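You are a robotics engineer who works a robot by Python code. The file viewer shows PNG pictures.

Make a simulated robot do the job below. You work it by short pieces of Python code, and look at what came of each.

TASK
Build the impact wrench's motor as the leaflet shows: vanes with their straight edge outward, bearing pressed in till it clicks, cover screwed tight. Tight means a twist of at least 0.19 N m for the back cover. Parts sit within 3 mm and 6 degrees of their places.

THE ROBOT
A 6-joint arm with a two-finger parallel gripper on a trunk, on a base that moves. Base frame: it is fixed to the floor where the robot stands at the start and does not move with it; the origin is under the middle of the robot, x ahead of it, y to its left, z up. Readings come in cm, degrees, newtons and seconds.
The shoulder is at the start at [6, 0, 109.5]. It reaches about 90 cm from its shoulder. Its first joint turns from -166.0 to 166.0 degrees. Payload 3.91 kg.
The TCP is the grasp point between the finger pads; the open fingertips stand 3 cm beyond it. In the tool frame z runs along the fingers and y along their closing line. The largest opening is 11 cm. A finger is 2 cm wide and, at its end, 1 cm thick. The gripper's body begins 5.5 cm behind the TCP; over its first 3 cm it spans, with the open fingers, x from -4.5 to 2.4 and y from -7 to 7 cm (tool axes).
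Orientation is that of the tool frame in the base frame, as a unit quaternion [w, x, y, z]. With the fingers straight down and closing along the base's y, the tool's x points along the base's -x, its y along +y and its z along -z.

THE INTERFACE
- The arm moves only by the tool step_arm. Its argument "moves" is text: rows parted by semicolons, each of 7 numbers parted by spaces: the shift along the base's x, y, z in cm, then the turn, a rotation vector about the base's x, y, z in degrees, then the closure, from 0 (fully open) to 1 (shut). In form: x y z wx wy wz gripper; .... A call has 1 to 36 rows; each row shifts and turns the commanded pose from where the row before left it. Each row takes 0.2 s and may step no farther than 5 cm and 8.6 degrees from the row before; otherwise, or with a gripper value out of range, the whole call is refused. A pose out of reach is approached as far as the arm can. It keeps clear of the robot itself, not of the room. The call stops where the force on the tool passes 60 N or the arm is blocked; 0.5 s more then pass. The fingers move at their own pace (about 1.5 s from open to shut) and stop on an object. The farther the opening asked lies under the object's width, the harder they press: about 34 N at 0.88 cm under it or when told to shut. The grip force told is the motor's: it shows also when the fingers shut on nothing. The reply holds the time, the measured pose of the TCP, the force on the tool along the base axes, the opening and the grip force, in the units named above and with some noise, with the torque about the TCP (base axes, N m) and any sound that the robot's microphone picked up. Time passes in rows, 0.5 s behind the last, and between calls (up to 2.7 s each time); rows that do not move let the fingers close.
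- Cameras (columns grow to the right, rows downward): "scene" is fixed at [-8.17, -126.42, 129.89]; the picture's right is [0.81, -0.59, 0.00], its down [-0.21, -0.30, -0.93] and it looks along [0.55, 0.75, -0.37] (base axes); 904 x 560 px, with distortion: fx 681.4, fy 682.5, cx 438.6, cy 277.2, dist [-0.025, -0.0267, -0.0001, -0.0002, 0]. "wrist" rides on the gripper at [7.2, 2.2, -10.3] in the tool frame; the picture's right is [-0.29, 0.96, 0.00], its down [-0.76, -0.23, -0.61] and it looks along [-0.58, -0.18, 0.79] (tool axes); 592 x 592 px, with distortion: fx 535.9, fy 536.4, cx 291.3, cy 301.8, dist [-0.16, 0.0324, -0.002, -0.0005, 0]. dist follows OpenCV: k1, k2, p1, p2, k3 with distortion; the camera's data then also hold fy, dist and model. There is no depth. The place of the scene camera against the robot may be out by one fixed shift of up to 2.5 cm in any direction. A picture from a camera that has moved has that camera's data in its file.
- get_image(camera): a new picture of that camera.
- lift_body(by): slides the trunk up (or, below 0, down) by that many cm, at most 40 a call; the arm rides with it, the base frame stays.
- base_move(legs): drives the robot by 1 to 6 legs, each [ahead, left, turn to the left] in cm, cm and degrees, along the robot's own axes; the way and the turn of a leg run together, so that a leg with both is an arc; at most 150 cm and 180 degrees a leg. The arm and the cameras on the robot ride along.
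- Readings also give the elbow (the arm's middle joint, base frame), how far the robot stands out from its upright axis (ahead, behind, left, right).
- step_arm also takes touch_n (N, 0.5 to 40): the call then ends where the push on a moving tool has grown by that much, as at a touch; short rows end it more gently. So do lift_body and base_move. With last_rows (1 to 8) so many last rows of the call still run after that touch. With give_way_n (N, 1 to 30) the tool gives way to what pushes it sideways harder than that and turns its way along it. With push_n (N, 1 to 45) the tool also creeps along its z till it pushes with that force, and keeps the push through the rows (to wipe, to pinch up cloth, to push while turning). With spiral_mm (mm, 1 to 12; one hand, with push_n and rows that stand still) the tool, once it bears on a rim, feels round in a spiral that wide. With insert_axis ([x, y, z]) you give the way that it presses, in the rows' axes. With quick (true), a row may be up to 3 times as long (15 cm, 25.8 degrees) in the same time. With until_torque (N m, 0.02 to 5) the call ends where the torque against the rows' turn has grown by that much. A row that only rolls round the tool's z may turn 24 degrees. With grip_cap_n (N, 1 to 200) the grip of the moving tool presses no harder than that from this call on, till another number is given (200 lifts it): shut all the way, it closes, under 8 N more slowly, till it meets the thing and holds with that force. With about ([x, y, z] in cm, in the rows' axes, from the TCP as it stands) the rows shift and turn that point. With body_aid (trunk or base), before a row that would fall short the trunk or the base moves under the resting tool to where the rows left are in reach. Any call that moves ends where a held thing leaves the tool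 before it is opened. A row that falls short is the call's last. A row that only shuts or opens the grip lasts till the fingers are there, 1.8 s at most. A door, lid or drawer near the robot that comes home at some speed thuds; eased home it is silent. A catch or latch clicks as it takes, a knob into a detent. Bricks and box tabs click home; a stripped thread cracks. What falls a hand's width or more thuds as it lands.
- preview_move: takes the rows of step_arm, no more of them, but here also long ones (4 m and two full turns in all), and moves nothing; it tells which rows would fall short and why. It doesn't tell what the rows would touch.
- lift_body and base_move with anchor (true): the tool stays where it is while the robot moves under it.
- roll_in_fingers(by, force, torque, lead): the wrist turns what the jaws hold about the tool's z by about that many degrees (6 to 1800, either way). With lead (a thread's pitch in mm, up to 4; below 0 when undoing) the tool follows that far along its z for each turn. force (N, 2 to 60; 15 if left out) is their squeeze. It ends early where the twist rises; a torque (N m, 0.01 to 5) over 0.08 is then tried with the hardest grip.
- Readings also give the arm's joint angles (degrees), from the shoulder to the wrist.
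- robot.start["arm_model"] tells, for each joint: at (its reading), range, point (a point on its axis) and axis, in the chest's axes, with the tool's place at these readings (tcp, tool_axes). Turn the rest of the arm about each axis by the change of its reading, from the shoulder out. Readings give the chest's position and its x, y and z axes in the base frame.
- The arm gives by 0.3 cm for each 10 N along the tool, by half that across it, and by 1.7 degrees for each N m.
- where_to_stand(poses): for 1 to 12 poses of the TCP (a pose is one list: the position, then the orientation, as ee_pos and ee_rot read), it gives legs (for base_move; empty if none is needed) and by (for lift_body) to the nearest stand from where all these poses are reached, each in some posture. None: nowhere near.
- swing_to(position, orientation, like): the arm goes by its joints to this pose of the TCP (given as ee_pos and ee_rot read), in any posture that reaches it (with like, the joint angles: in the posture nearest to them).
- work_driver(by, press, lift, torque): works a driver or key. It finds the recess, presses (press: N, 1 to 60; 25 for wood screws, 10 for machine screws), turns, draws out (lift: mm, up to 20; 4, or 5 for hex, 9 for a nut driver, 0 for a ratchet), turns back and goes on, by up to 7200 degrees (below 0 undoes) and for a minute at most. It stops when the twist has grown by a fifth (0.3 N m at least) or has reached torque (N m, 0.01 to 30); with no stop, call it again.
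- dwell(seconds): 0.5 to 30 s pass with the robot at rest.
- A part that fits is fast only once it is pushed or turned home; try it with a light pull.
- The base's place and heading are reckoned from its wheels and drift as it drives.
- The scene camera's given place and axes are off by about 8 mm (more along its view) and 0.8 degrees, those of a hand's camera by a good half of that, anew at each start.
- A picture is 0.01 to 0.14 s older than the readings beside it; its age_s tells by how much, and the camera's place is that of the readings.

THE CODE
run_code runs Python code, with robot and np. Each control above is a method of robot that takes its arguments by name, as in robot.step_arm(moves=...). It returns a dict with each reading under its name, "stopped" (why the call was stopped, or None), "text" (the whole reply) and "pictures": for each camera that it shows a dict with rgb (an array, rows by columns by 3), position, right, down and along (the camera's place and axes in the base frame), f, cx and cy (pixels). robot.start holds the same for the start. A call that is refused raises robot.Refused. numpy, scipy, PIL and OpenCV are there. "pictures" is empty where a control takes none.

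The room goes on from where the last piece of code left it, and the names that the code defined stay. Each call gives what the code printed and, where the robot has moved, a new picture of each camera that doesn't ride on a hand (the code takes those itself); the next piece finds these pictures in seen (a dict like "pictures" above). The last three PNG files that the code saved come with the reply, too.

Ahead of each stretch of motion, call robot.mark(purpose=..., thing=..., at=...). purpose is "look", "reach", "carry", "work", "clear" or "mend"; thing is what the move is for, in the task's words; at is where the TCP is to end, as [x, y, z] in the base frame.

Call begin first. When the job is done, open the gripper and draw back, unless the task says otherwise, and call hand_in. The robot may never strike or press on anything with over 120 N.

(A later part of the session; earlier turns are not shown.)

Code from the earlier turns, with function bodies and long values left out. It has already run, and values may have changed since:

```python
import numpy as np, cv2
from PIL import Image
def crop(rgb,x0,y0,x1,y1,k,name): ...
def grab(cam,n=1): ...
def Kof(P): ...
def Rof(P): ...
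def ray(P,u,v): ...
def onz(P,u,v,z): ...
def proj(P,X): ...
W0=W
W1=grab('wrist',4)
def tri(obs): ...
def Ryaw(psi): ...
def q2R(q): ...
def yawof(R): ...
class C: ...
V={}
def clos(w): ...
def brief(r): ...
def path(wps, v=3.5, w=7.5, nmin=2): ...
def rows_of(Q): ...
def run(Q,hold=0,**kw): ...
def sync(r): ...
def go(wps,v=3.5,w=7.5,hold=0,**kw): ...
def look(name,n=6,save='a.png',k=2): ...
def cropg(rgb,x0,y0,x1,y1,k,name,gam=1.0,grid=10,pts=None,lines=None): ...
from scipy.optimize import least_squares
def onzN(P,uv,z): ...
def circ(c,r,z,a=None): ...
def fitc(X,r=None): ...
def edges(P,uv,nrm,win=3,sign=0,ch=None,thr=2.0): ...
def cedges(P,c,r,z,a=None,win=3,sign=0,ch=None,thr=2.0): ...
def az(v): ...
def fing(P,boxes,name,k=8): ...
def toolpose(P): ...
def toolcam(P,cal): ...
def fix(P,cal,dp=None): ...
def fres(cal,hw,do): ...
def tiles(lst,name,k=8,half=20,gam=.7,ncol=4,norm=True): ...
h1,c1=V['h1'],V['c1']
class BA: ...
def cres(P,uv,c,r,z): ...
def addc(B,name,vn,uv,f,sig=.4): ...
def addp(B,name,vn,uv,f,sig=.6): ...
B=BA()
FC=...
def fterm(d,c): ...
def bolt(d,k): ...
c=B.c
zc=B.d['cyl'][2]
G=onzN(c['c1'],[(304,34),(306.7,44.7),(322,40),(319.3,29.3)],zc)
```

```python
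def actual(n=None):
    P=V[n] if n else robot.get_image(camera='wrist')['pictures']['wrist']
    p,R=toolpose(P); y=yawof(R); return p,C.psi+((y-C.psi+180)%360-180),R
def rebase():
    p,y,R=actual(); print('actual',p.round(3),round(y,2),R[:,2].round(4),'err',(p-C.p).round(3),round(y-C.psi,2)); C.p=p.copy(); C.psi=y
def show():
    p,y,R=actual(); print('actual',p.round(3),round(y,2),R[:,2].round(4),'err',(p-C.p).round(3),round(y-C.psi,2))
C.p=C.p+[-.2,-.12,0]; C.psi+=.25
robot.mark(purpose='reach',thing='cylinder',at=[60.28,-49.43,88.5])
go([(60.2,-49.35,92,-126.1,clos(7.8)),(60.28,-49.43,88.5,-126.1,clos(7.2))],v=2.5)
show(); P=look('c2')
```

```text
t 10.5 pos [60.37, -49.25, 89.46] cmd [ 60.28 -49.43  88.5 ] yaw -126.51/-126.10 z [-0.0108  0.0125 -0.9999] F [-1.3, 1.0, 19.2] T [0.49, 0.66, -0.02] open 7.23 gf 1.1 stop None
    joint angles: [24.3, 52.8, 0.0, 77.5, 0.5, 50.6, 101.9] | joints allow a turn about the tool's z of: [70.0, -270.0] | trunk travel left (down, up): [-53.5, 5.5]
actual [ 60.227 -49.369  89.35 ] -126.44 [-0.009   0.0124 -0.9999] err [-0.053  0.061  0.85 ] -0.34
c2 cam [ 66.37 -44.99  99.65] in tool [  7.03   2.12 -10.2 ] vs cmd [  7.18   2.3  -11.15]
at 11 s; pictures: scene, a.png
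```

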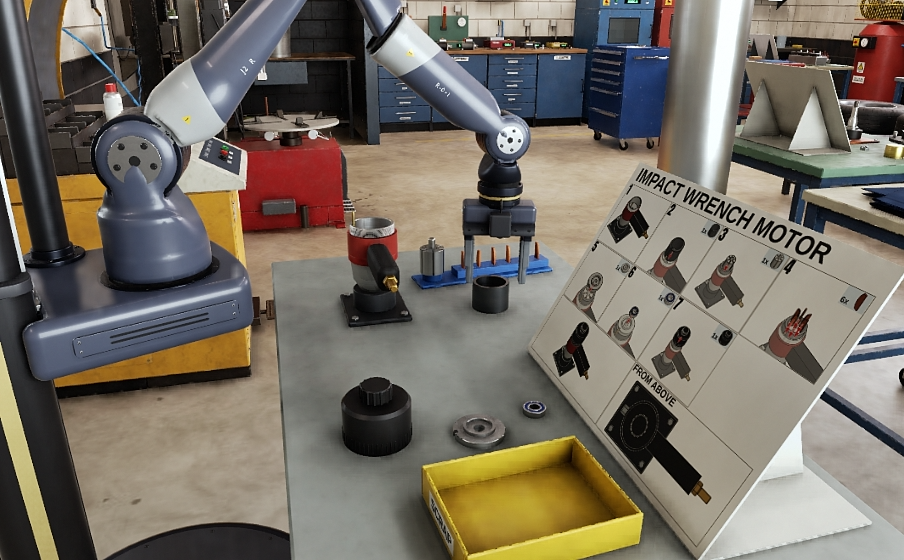

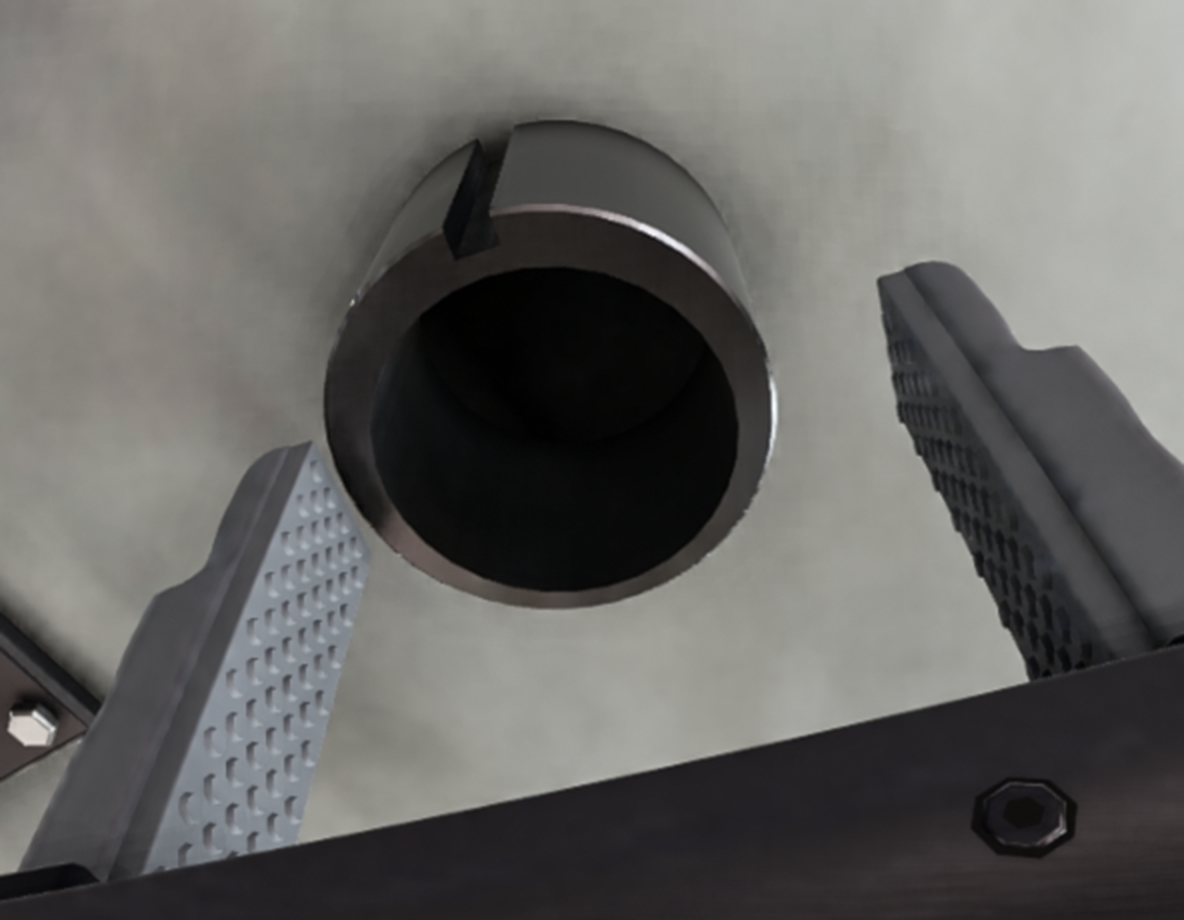

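```python
S=grab('scene',6)
a=cropg(S['rgb'],440,190,560,330,8,'a.png',.7)
cropg(V['c2']['rgb'],110,130,260,330,6,'b.png',.6)
cal=B.d['cal']; P=fix(V['c2'],cal)
for z in (86.3,86.58,86.9):
    print(z,fitc(onzN(P,[(162,205),(277,304),(389,207),(275,102),(200,277),(355,277),(355,135),(190,138)],z)))
print('bottom',fitc(onzN(P,[(200,107),(220,83),(238,70),(260,62),(278,60),(310,66),(340,85),(358,107)],82.24)))
print(C.last['text'])
```

```text
86.3 (array([ 59.69573652, -48.83288266]), np.float64(2.9898437386411825), np.float64(0.013124208025411033))
86.58 (array([ 59.82406815, -48.75466875]), np.float64(2.9234050161780796), np.float64(0.012908729338501068))
86.9 (array([ 59.97073431, -48.66528074]), np.float64(2.847477446513401), np.float64(0.012661468713913493))
bottom (array([ 59.84647755, -48.70560234]), np.float64(2.8621141052451584), np.float64(0.006776276330525022))
time: 10.5
ee_pos: [60.37, -49.25, 89.46]
ee_rot: [-0.008, 0.893, 0.45, -0.002]
contact_force: [-1.3, 1.0, 19.2]
wrist_torque: [0.49, 0.66, -0.02]
opening: 7.23
gripper_force: 1.1
joint angles: [24.3, 52.8, 0.0, 77.5, 0.5, 50.6, 101.9]
elbow: [39.24, -39.81, 133.89]
joints allow a turn about the tool's z of: [70.0, -270.0]
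trunk travel left (down, up): [-53.5, 5.5]
robot x, y, heading: [8.29, -28.53, 0.1]
stands out: [60.8, 29.6, 29.6, 29.6]
chest position: [8.11, -28.77, 109.52]
chest axes: [[1.0, 0.0018, 0.0002], [-0.0018, 1.0, -0.0004], [-0.0002, 0.0004, 1.0]]
at 11 s; pictures: a.png, b.png
```

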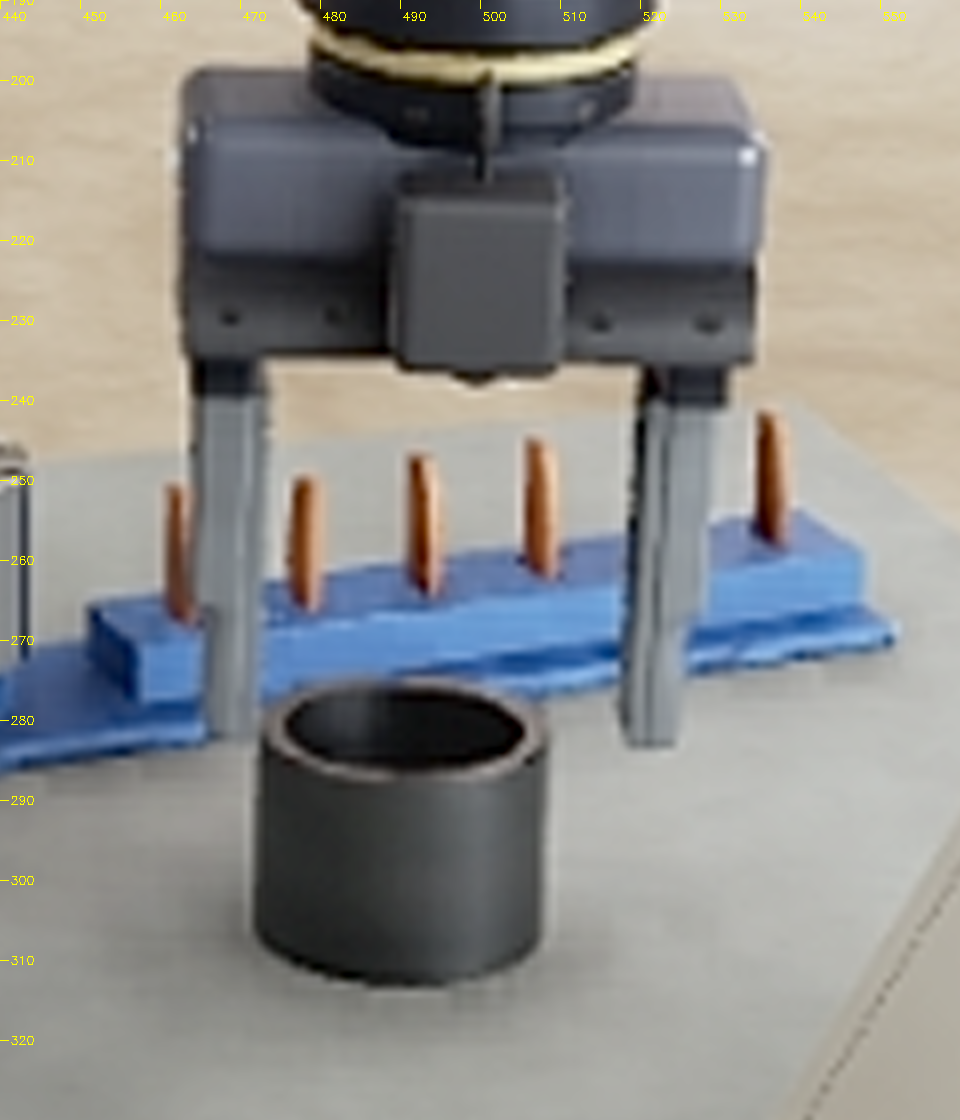

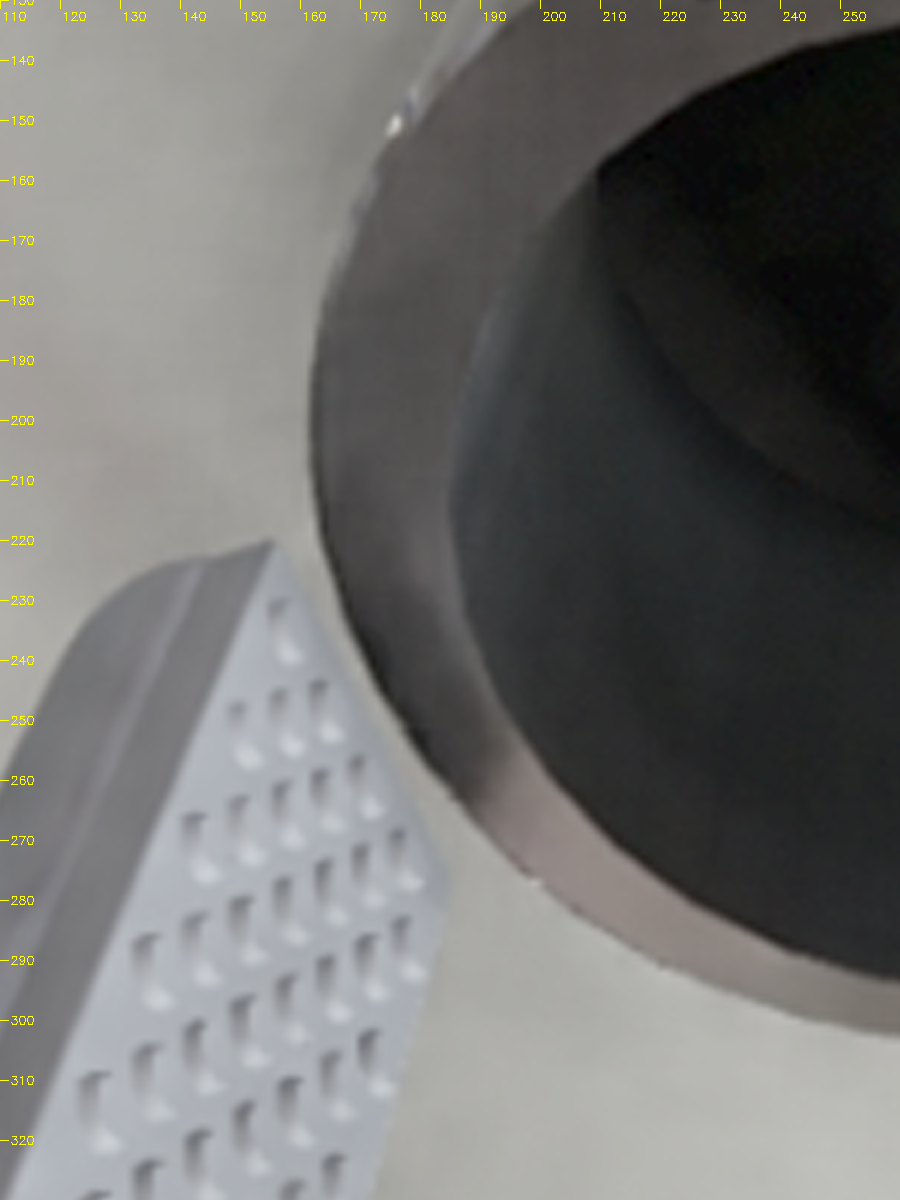

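```python
robot.mark(purpose='mend',thing='cylinder',at=[59.83,-48.75,90.6])
Q=np.array([[*C.p,C.psi,C.g],[60.28,-49.43,89.4,C.psi,C.g],[60.26,-49.4,90.2,C.psi,C.g],[60.0,-49.0,90.6,C.psi,clos(8.2)],[59.83,-48.75,90.6,C.psi,clos(8.2)]])
run(Q); show(); P=look('c3')
P=fix(V['c3'],cal)
```

```text
t 12.4 pos [60.04, -48.61, 90.8] cmd [ 59.83 -48.75  90.6 ] yaw -126.41/-126.10 z [ 0.0045  0.     -1.    ] F [-0.3, -0.4, -0.6] T [-0.03, -0.02, 0.0] open 8.17 gf 0.1 stop None
    joint angles: [23.6, 50.2, 0.0, 79.9, 0.1, 49.7, 102.9] | joints allow a turn about the tool's z of: [70.0, -270.0] | trunk travel left (down, up): [-53.5, 5.5]
actual [ 59.865 -48.756  90.651] -126.53 [ 2.2e-03 -8.0e-04 -1.0e+00] err [ 0.035 -0.006  0.051] -0.43
c3 cam [ 65.9  -44.25 100.96] in tool [  7.01   2.16 -10.13] vs cmd [  7.21   2.25 -10.36]
at 12 s; pictures: scene, a.png
```

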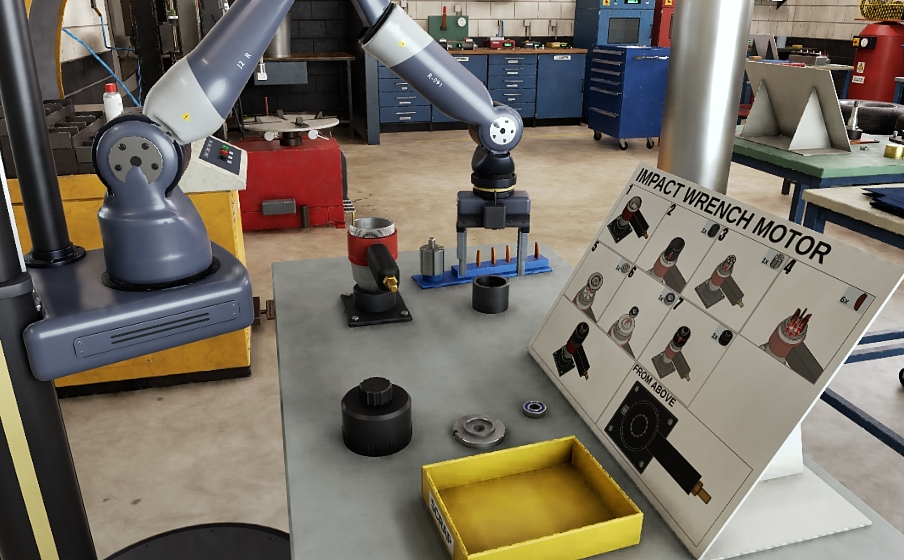

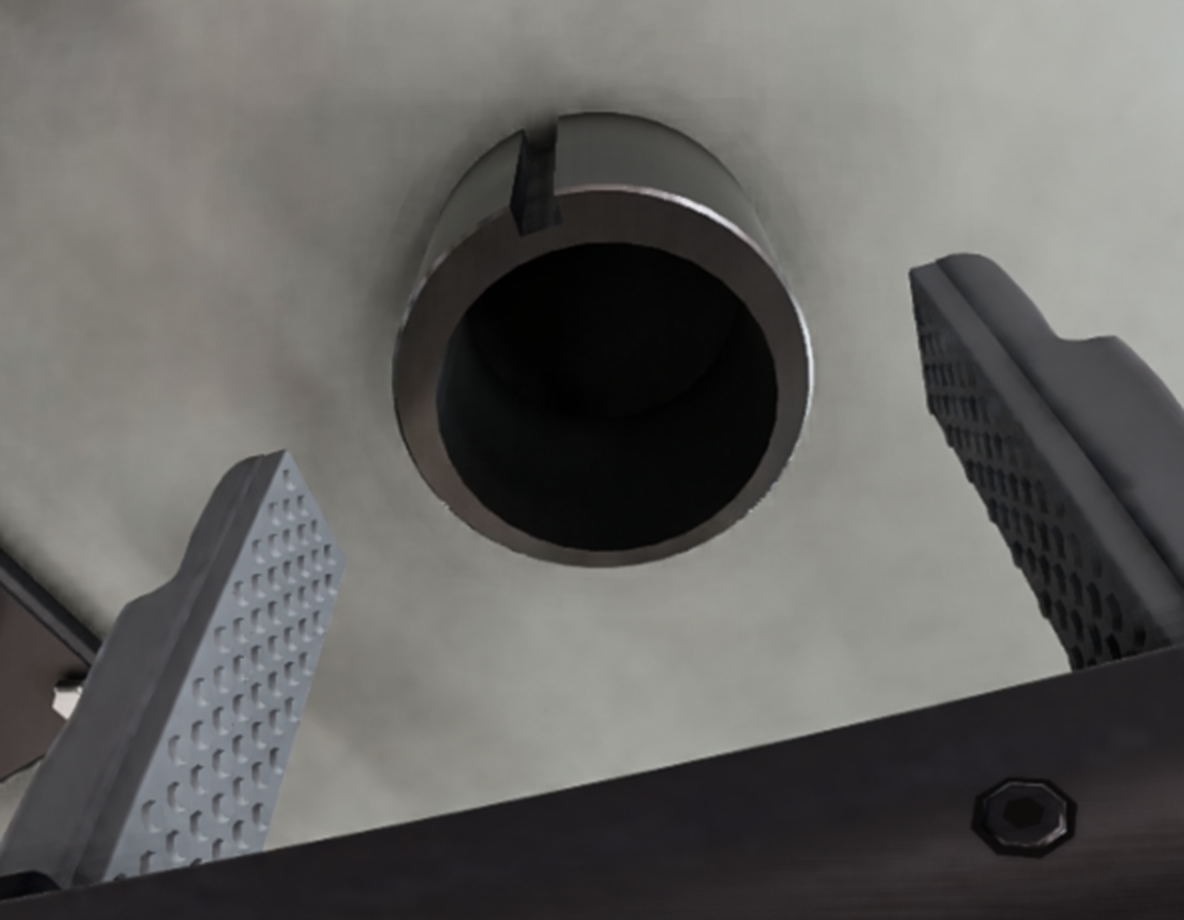

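```python
P=fix(V['c3'],cal); zc=86.58
co,ro,e=fitc(onzN(P,[(196,190),(303,284),(407,190),(300,92),(225,255),(380,255),(372,118),(225,127)],zc))
E=cedges(P,co,ro,zc,a=np.r_[100:360:4,0:20:4],win=2); co,ro,e=fitc(onzN(P,E,zc)); print(co,ro,e)
Ei=cedges(P,co+[-.1,-.19],2.4,zc,win=3,sign=1); ci,ri,e=fitc(onzN(P,Ei,zc)); print(ci,ri,e,az(ci-co))
cropg(P['rgb'],240,45,300,130,12,'a.png',.55,pts=np.r_[E,Ei])
cropg(P['rgb'],185,45,420,295,4,'b.png',.55,pts=np.r_[E,Ei])
```

```text
[ 59.78739825 -48.81673628] 2.9521719792179693 0.005493095019801553
[ 59.64862079 -48.99835402] 2.413595713587125 0.003432259836095408 -127.38411181106476
at 12 s; pictures: a.png, b.png
```

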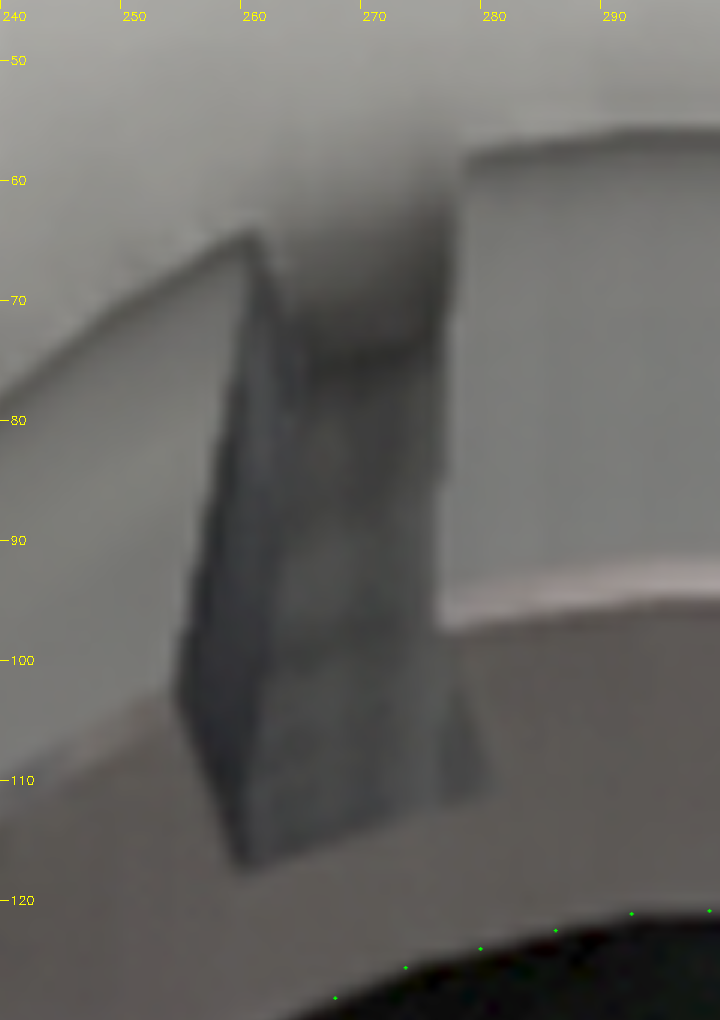

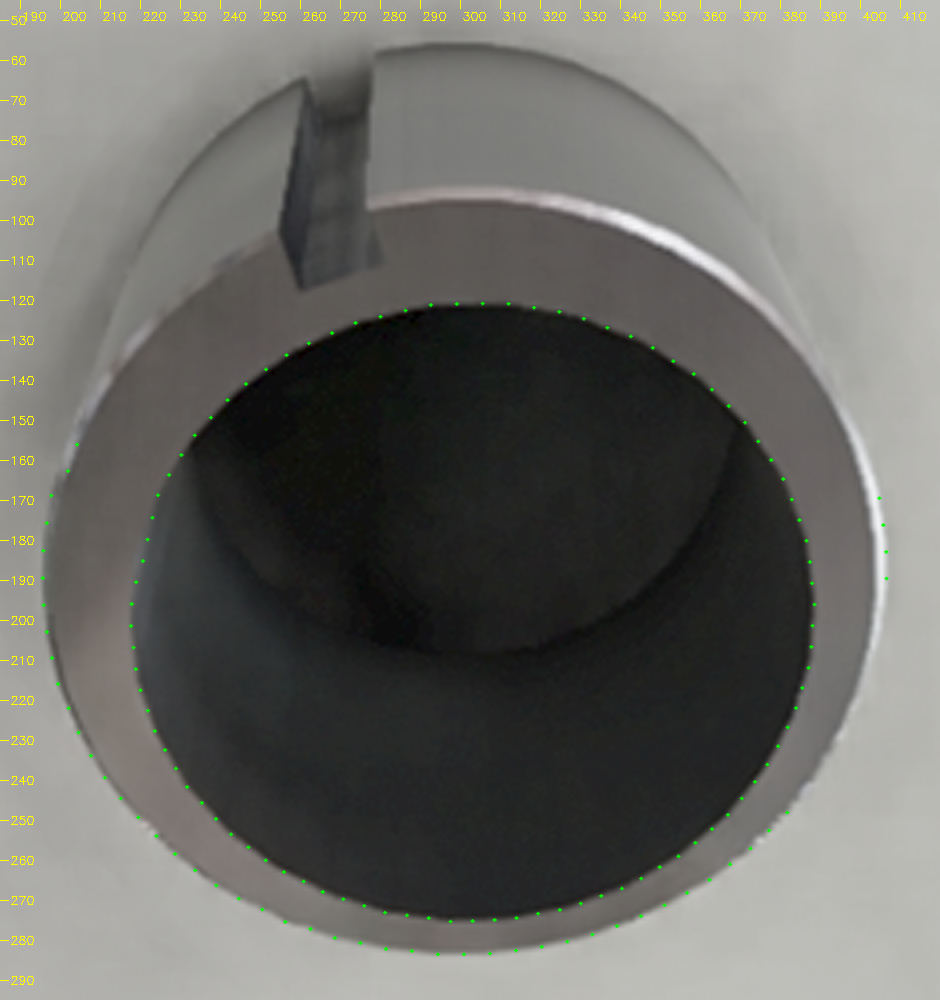

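```python
G=onzN(P,[(259.8,118),(281.3,111.2)],zc); print('groove',az(G.mean(0)[:2]-co))
robot.mark(purpose='reach',thing='cylinder',at=[59.79,-48.82,88.5])
r=go([(59.77,-48.82,88.45,-126.1,C.g)],v=1.0,touch_n=5)
if not r['stopped']:
    r=run(np.array([[*C.p,C.psi,C.g],[*C.p,C.psi,1.0]]))
show(); P=look('c4')
```

```text
groove 54.86715347328457
t 13.7 pos [59.9, -48.71, 88.51] cmd [ 59.77 -48.82  88.45] yaw -126.41/-126.10 z [ 0.0036  0.0018 -1.    ] F [0.1, 0.3, -0.7] T [0.0, -0.05, 0.0] open 8.17 gf 0.0 stop None
    joint angles: [23.7, 52.5, 0.0, 80.1, 0.1, 47.3, 102.8] | joints allow a turn about the tool's z of: [70.0, -270.0] | trunk travel left (down, up): [-53.5, 5.5]
t 15.3 pos [60.0, -48.68, 88.49] cmd [ 59.77 -48.82  88.45] yaw -126.41/-126.10 z [ 0.0036  0.0018 -1.    ] F [-0.4, -1.0, 0.3] T [-0.08, -0.06, 0.03] open 5.9 gf 33.4 stop None
    mean force: [0.34, -0.17, 0.14] | joint angles: [23.7, 52.6, 0.0, 80.0, 0.1, 47.3, 102.8] | joints allow a turn about the tool's z of: [70.0, -270.0] | trunk travel left (down, up): [-53.5, 5.5]
actual [ 59.796 -48.744  88.435] -126.48 [ 9.e-04 -1.e-04 -1.e+00] err [ 0.026  0.076 -0.015] -0.38
c4 cam [ 65.84 -44.24  98.74] in tool [  7.08   2.08 -10.22] vs cmd [  7.28   2.21 -10.29]
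at 15 s; pictures: scene, a.png
```

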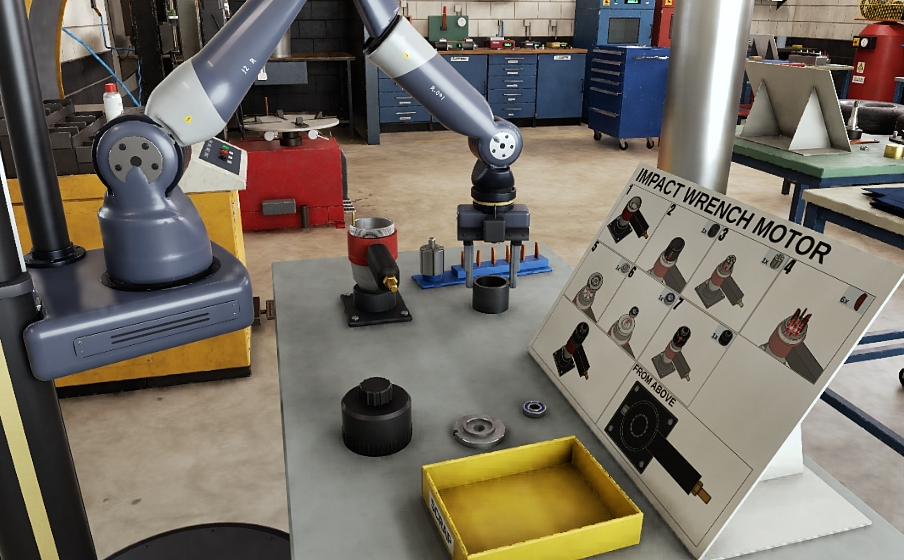

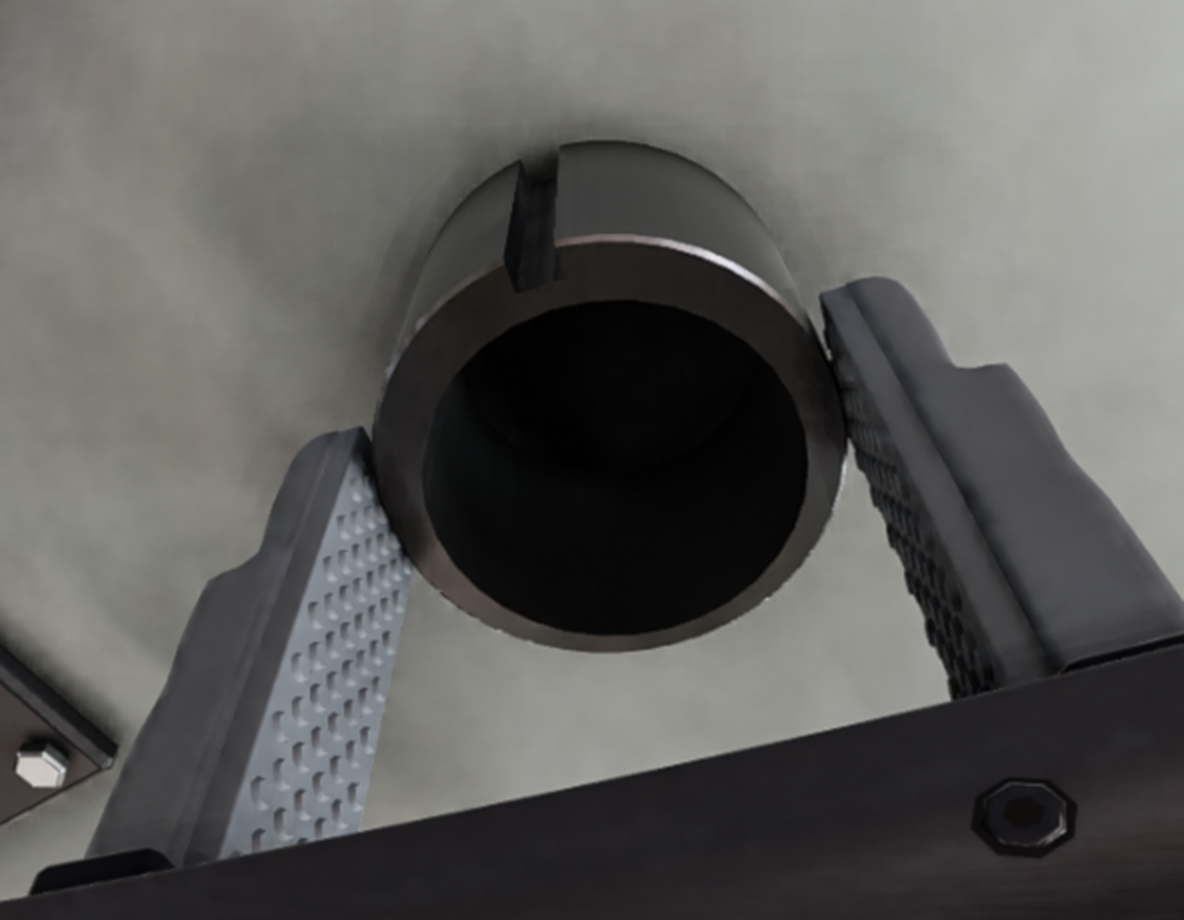

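```python
robot.mark(purpose='carry',thing='cylinder',at=[43.85,-38.8,106.2])
go([(59.5,-48.6,94,-118,1),(53.5,-44.7,105.5,-70,1),(43.85,-38.8,106.4,-22.8,1)])
show(); P=look('h2')
```

```text
t 19.7 pos [44.16, -38.72, 106.4] cmd [ 43.85 -38.8  106.4 ] yaw -23.07/-22.80 z [-0.0043 -0.0012 -1.    ] F [0.3, 0.6, -2.9] T [0.0, -0.03, 0.02] open 5.9 gf 34.5 stop None
    joint angles: [18.5, 10.4, 0.0, 108.6, -0.1, 61.0, 4.8] | joints allow a turn about the tool's z of: [160.0, -170.0] | trunk travel left (down, up): [-53.5, 5.5]
actual [ 44.132 -38.779 106.41 ] -23.12 [-9.e-04 -1.e-03 -1.e+00] err [0.282 0.021 0.01 ] -0.32
h2 cam [ 38.36 -33.92 116.71] in tool [  7.25   2.12 -10.29] vs cmd [  6.95   2.37 -10.31]
at 20 s; pictures: scene, a.png
```

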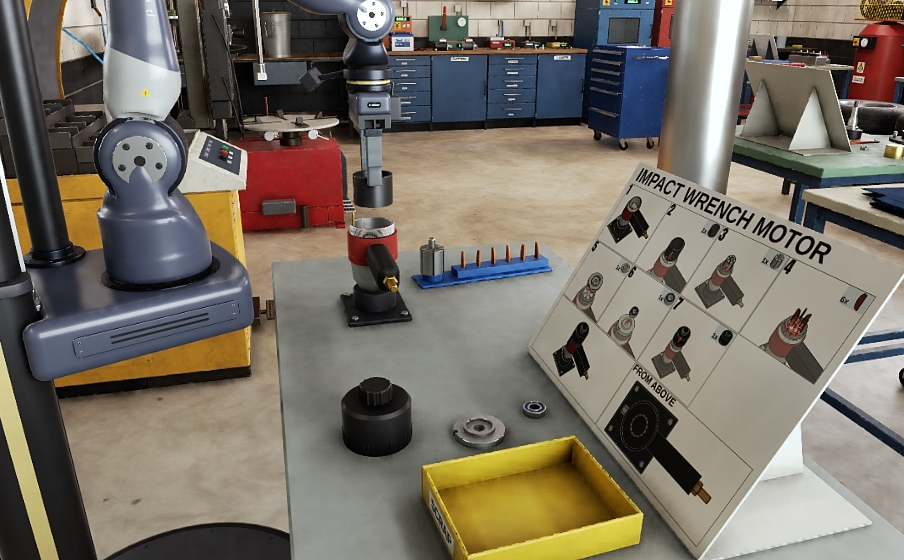

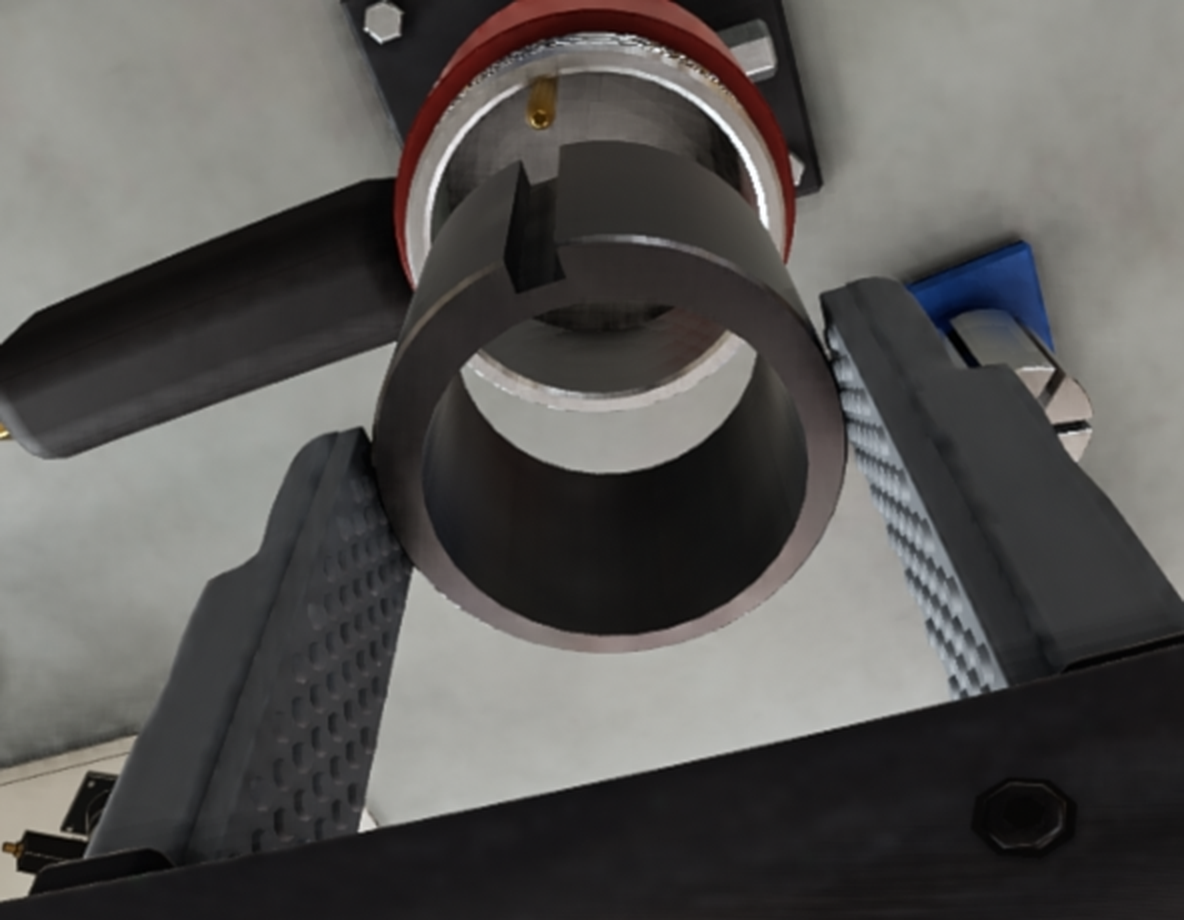

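```python
h2=V['h2'];c2=V['c2'];c3=V['c3'];c4=V['c4']
cropg(h2['rgb'],190,0,410,220,5.5,'a.png',.8)
tiles([(h2,191,11),(c2,16,362),(c4,21,383),(h2,270,59),(h1,232.5,32.7),(h2,513,121),(h2,181,213),(h2,409.5,147.5),(h2,409,93),(c4,57,384),(h2,260,81),(h2,280,73),(h2,257.5,146.5),(h2,282.5,139),(c3,142.5,225),(c3,455.5,134.5)],'b.png')
```

```text
at 20 s; pictures: a.png, b.png
```

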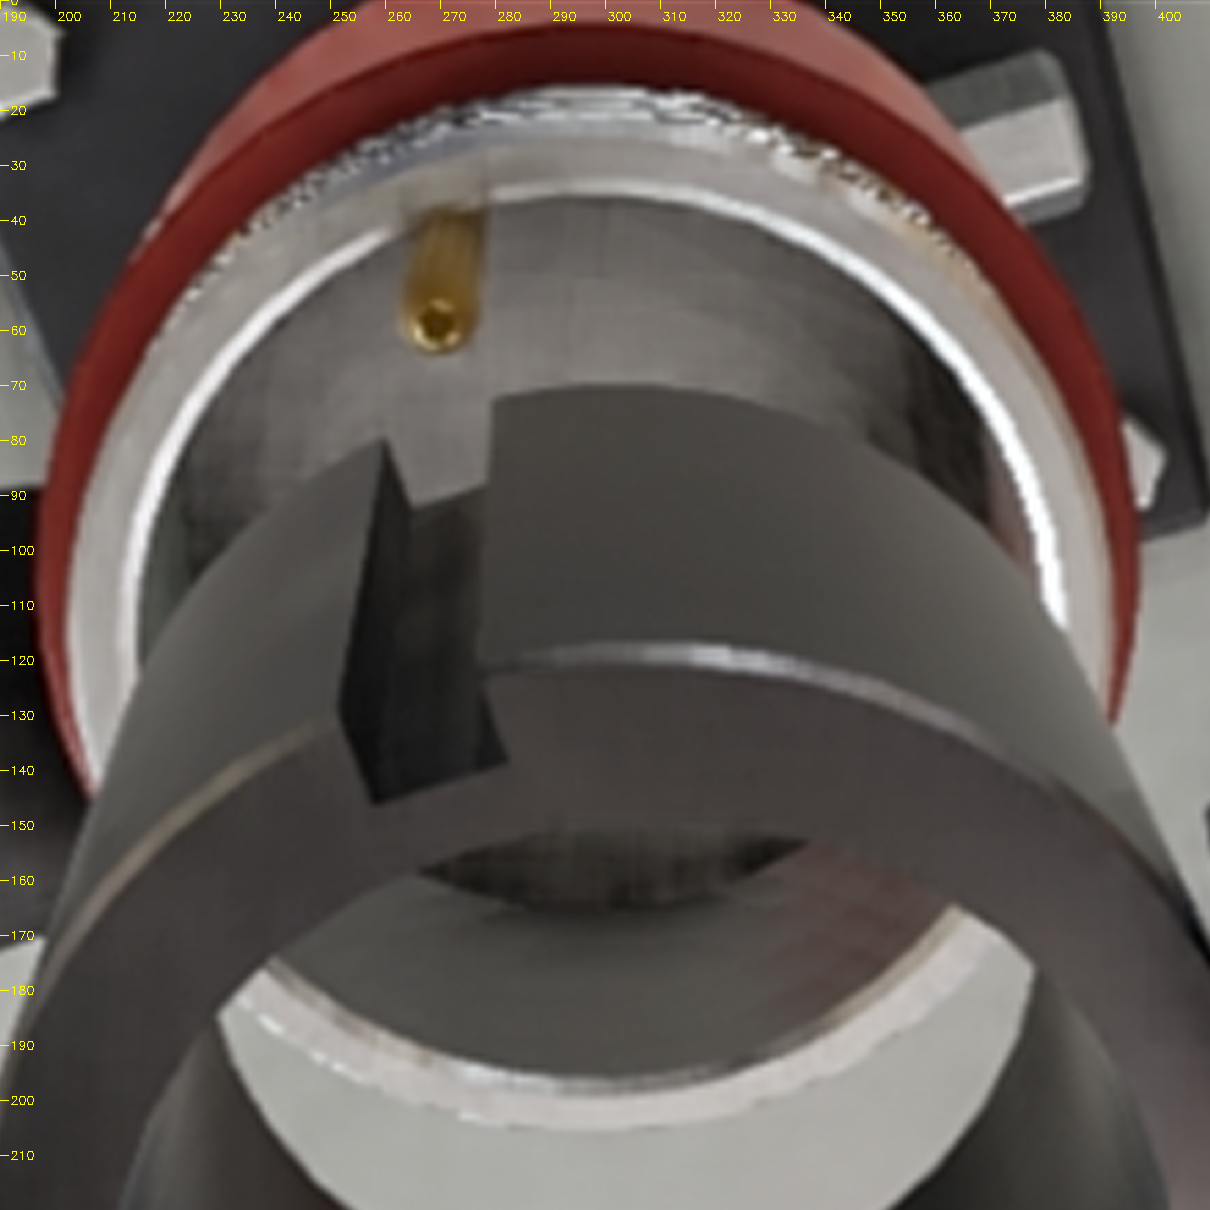

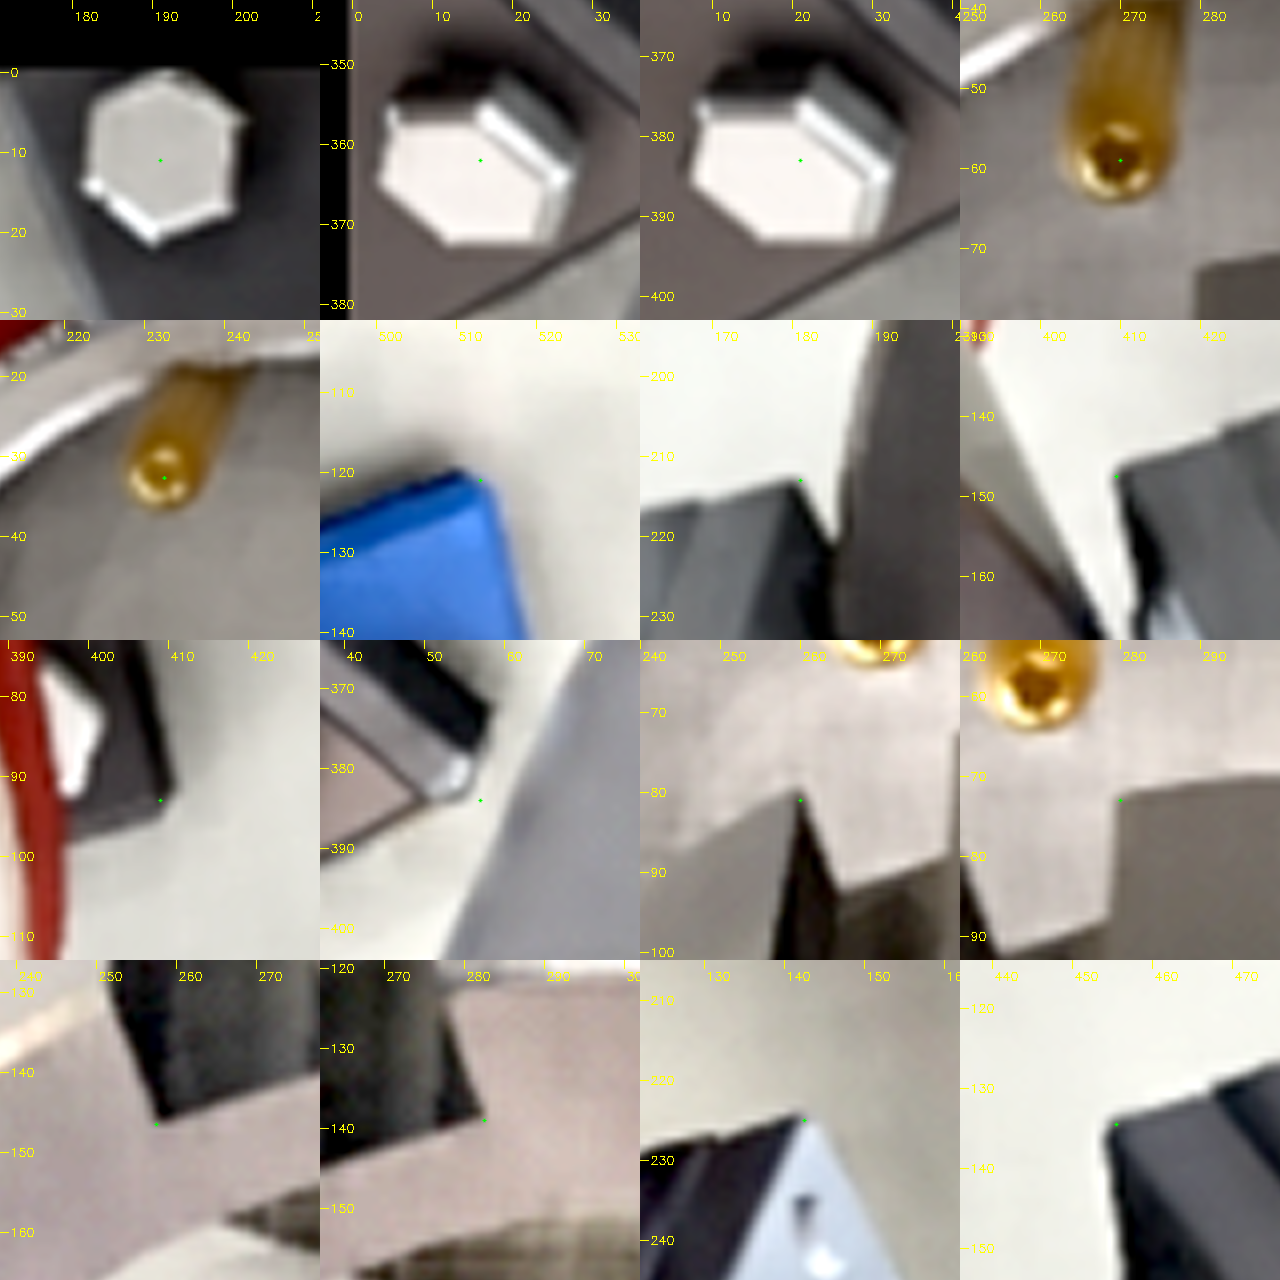

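```python
FC+=[(5.9,-1,1,181,212.7,.5),(5.9,1,1,409.3,146.5,.5),(8.17,-1,1,142.3,223.8,.5),(8.17,1,1,454,134.3,.5)]
addp(B,'bB','h2',(191,10.7),lambda d:bolt(d,2));addp(B,'bC','c2',(14,364.3),lambda d:bolt(d,3),.8);addp(B,'bC','c4',(18.3,385.3),lambda d:bolt(d,3),.8)
B.par('pin',[41.3,-37.8,98.5]); addp(B,'pin','h1',(232.2,32.6),lambda d:d['pin'],.4); addp(B,'pin','h2',(269.3,58.7),lambda d:d['pin'],.4)
addp(B,'rkR','h2',(514,123),lambda d:d['rkR'],1)
hz=96.4
P=fix(h1,cal); cc,rr,e=fitc(onzN(P,[(191.3,80),(255,18),(318,80),(255,144.5),(210,125),(300,125),(300,36)],hz)); E1=cedges(P,cc,rr,hz,a=np.r_[175:505:4],win=2,sign=1); print(fitc(onzN(P,E1,hz)))
P=fix(h2,cal); cc,rr,e=fitc(onzN(P,[(214.5,110),(230,67),(255,45),(300,35.3),(350,53.5),(377,100),(300,195.5),(250,182),(350,176)],hz)); E2=cedges(P,cc,rr,hz,a=np.r_[60:146:3,172:232:3,288:360:3],win=2,sign=1); print(fitc(onzN(P,E2,hz)))
addc(B,'rim','h1',E1,lambda d:(d['hou'][:2],d['hou'][3],d['hou'][2]),.3); addc(B,'rim','h2',E2,lambda d:(d['hou'][:2],d['hou'][3],d['hou'][2]),.3)
# held cylinder
p,R=toolpose(h2); B.par('hc',[p[0],p[1],104.55,100.2]);B.par('hci',[p[0]+.2,p[1]-.1])
co,ro,e=fitc(onzN(P,[(186.5,225),(305,326),(423.5,212),(305,117),(220,297),(390,294)],104.55))
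Eo=cedges(P,co,ro,104.55,a=np.r_[270:400:3],win=2.5,sign=1)
ci,ri,e=fitc(onzN(P,[(211.5,240),(307,317.5),(403.5,232),(307,150.3)],104.55)); Ei=cedges(P,ci,ri,104.55,a=np.r_[260:410:3],win=2.5,sign=1)
cb,rb,e=fitc(onzN(P,[(225,107),(240,92),(258,80.5),(281,72),(303,69.7),(330,73.5),(350,82),(370,97)],100.2)); Eb=cedges(P,cb,rb,100.2,a=np.r_[112:150:2,166:200:2],win=2,sign=1,thr=1)
cib,rib,e=fitc(onzN(P,[(230,186),(245,211),(305,237),(360,214),(377,177)],100.2)); Eib=cedges(P,cib,rib,100.2,a=np.r_[250:400:3],win=2.5,sign=-1)
addc(B,'ho','h2',Eo,lambda d:(d['hc'][:2],d['cyl'][3],d['hc'][2]),.5); addc(B,'hb','h2',Eb,lambda d:(d['hc'][:2],d['cyl'][3],d['hc'][3]),.4)
addc(B,'hi','h2',Ei,lambda d:(d['hci'],d['cyli'][2],d['hc'][2]),.3); addc(B,'hib','h2',Eib,lambda d:(d['hci'],d['cyli'][2],d['hc'][3]),.3)
B.add('len',lambda d,c:np.array([(d['hc'][2]-d['hc'][3]-(d['cyl'][2]-d['zt'][0]))/.03,(d['cyl'][3]-2.95)/.02]))
B.solve(['cal','fg','cyl','cyli','zt','hou','pin','hc','hci','bolt','rot','d_h1','d_h2','d_c1'])
cropg(h2['rgb'],180,0,430,330,4,'a.png',.7,pts=np.r_[E2,Eo,Ei,Eb,Eib])
P=B.c['h2']; d=B.d
Gb=onzN(P,[(259.8,79.5),(265,92.7),(278.8,88),(279.5,72.3)],d['hc'][3]); Gt=onzN(P,[(257.8,146.4),(282.5,138.8)],d['hc'][2])
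print('groove az',az(Gb[[0,3]].mean(0)[:2]-d['hc'][:2]),az(Gt.mean(0)[:2]-d['hc'][:2]),'pin az',az(d['pin'][:2]-d['hou'][:2]),np.linalg.norm(d['pin'][:2]-d['hou'][:2]))
```

```text
(array([ 43.85619175, -38.79382883]), np.float64(3.0389405862399177), np.float64(0.004247018273162428))
(array([ 44.0376755 , -38.74914254]), np.float64(3.066417278222199), np.float64(0.0035205732969902925))
rms: fingers 0.4, rkL@w1 0.6, rkL@h1 1.0, rkL@c1 0.6, rkR@w1 1.8, rkR@h1 0.3, rot@w1 0.1, rot@h1 0.1, pc@w1 0.1, pc@h1 0.1, cylo@c1 0.3, cyli@c1 0.3, cylo@h1 0.4, cyli@h1 0.2, cylb@h1 0.4, cylb@c1 0.5, cylib@c1 0.5, bA@h1 1.3, bB@h1 0.8, bC@c1 1.1, bB@h2 0.4, bC@c2 1.4, bC@c4 0.2, pin@h1 0.2, pin@h2 0.1, rkR@h2 0.8, rim@h1 0.2, rim@h2 0.2, ho@h2 0.2, hb@h2 0.5, hi@h2 0.3, hib@h2 0.2, len 0.4, pr_cal 0.8, pr_fg 1.2, pr_d_w1 0.6, pr_d_h1 0.8, pr_d_c1 0.7, pr_d_h2 2.5, pr_d_c2 0.3, pr_d_c4 0.1
cal [-0.7883 -0.5287  0.7088 -0.0019  0.002  -0.0092] +- [0.0385 0.0164 0.0538 0.0015 0.001  0.0009]
fg [0.9722 0.2057 2.9999] +- [0.0088 0.0387 0.01  ]
cyl [ 60.3085 -49.4005  86.5627   2.9412] +- [0.0271 0.0277 0.0745 0.0097]
cyli [ 60.2035 -49.5903   2.412 ] +- [0.0265 0.027  0.0078]
zt [82.1594] +- [0.0925]
hou [ 43.8323 -38.7093  96.6558   3.0199] +- [0.0357 0.0284 0.1025 0.014 ]
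pin [ 41.2333 -37.6947  98.4806] +- [0.0516 0.0673 0.3695]
hc [ 44.1125 -38.8196 104.4307 100.016 ] +- [0.0315 0.0259 0.0612 0.0725]
hci [ 44.3065 -38.9179] +- [0.0331 0.0266]
bolt [  3.8479 -21.9705  83.1158   4.8932] +- [0.0529 0.409  0.0993 0.0363]
rot [ 58.3253 -34.37    90.166 ] +- [0.0768 0.0457 0.14  ]
d_h1 [ 0.0279  0.0175  0.0232  0.0001 -0.0001 -0.0001] +- [0.0289 0.0199 0.0251 0.0004 0.0004 0.0004]
d_h2 [-1.157e-01 -2.730e-02 -2.450e-02  0.000e+00  1.000e-04  0.000e+00] +- [0.0319 0.0186 0.0263 0.0004 0.0004 0.0004]
d_c1 [ 0.0173  0.019  -0.0198  0.     -0.0001 -0.    ] +- [0.0235 0.0214 0.0244 0.0004 0.0004 0.0004]
groove az 158.6048080993637 158.39618588488787 pin az 158.6756227698531 2.7900362360027335
at 20 s; pictures: a.png
```

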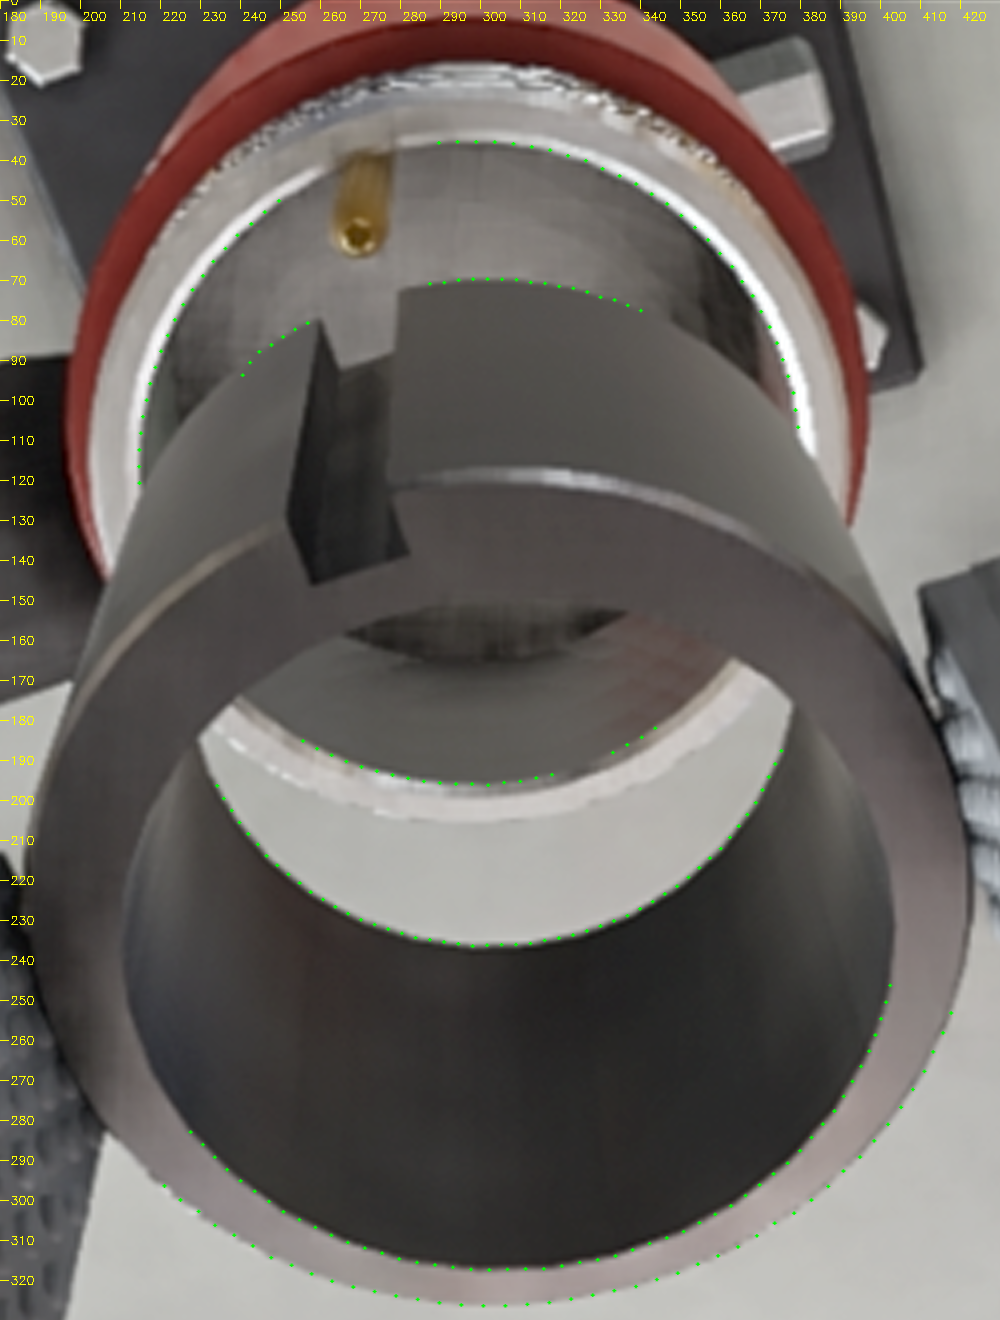

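```python
show(); P=look('h2b',save=None)
def shift_between(Pa,Pb,box):
    x0,y0,x1,y1=box; a=cv2.cvtColor(Pa['rgb'],cv2.COLOR_RGB2GRAY).astype(np.float32); b=cv2.cvtColor(Pb['rgb'],cv2.COLOR_RGB2GRAY).astype(np.float32)
    M=np.float32([[1,0,x0],[0,1,y0]]); cc,M=cv2.findTransformECC(a[y0:y1,x0:x1],b,M,cv2.MOTION_TRANSLATION,(3,100,1e-6)); return (M[:,2]-[x0,y0]).round(2),round(cc,3)
print(shift_between(h2,V['h2b'],(180,2,400,60)))
for n in B.views: B.pr['d_'+n]=(np.zeros(6),np.array([.06]*3+[.0008]*3))
B.solve(['cal','hou','pin','hc','d_h1','d_h2','d_c1','zt'],False)
d=B.d; off=d['hou'][:2]-d['hc'][:2]; print(off)
```

```text
actual [ 44.132 -38.779 106.41 ] -23.12 [-9.e-04 -1.e-03 -1.e+00] err [0.282 0.021 0.01 ] -0.32
h2b cam [ 38.36 -33.92 116.71] in tool [  7.25   2.12 -10.29] vs cmd [  6.95   2.37 -10.31]
(array([ 0.01, -0.  ]), 0.999)
cal [-0.7892 -0.5336  0.7222 -0.0016  0.0016 -0.0091] +- [0.0414 0.0223 0.0579 0.002  0.0013 0.0009]
hou [ 43.8586 -38.7171  96.4964   3.0358] +- [0.0545 0.0399 0.1168 0.0145]
pin [ 41.2462 -37.7022  98.3126] +- [0.0657 0.0733 0.3741]
hc [ 44.1158 -38.8155 104.3448  99.9283] +- [0.0486 0.0418 0.0857 0.0916]
d_h1 [ 0.0191  0.047   0.0486  0.0002  0.     -0.0001] +- [0.048  0.0422 0.0559 0.0008 0.0008 0.0008]
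d_h2 [-1.223e-01 -1.750e-02 -9.060e-02  2.000e-04  1.000e-04  1.000e-04] +- [0.0496 0.0365 0.0627 0.0008 0.0008 0.0008]
d_c1 [ 0.069   0.0382 -0.0529 -0.0001 -0.0001 -0.    ] +- [0.0622 0.0397 0.0546 0.0008 0.0008 0.0008]
zt [82.1041] +- [0.1066]
[-0.2572572   0.09846551]
at 20 s; pictures: none, as the robot has not moved
```

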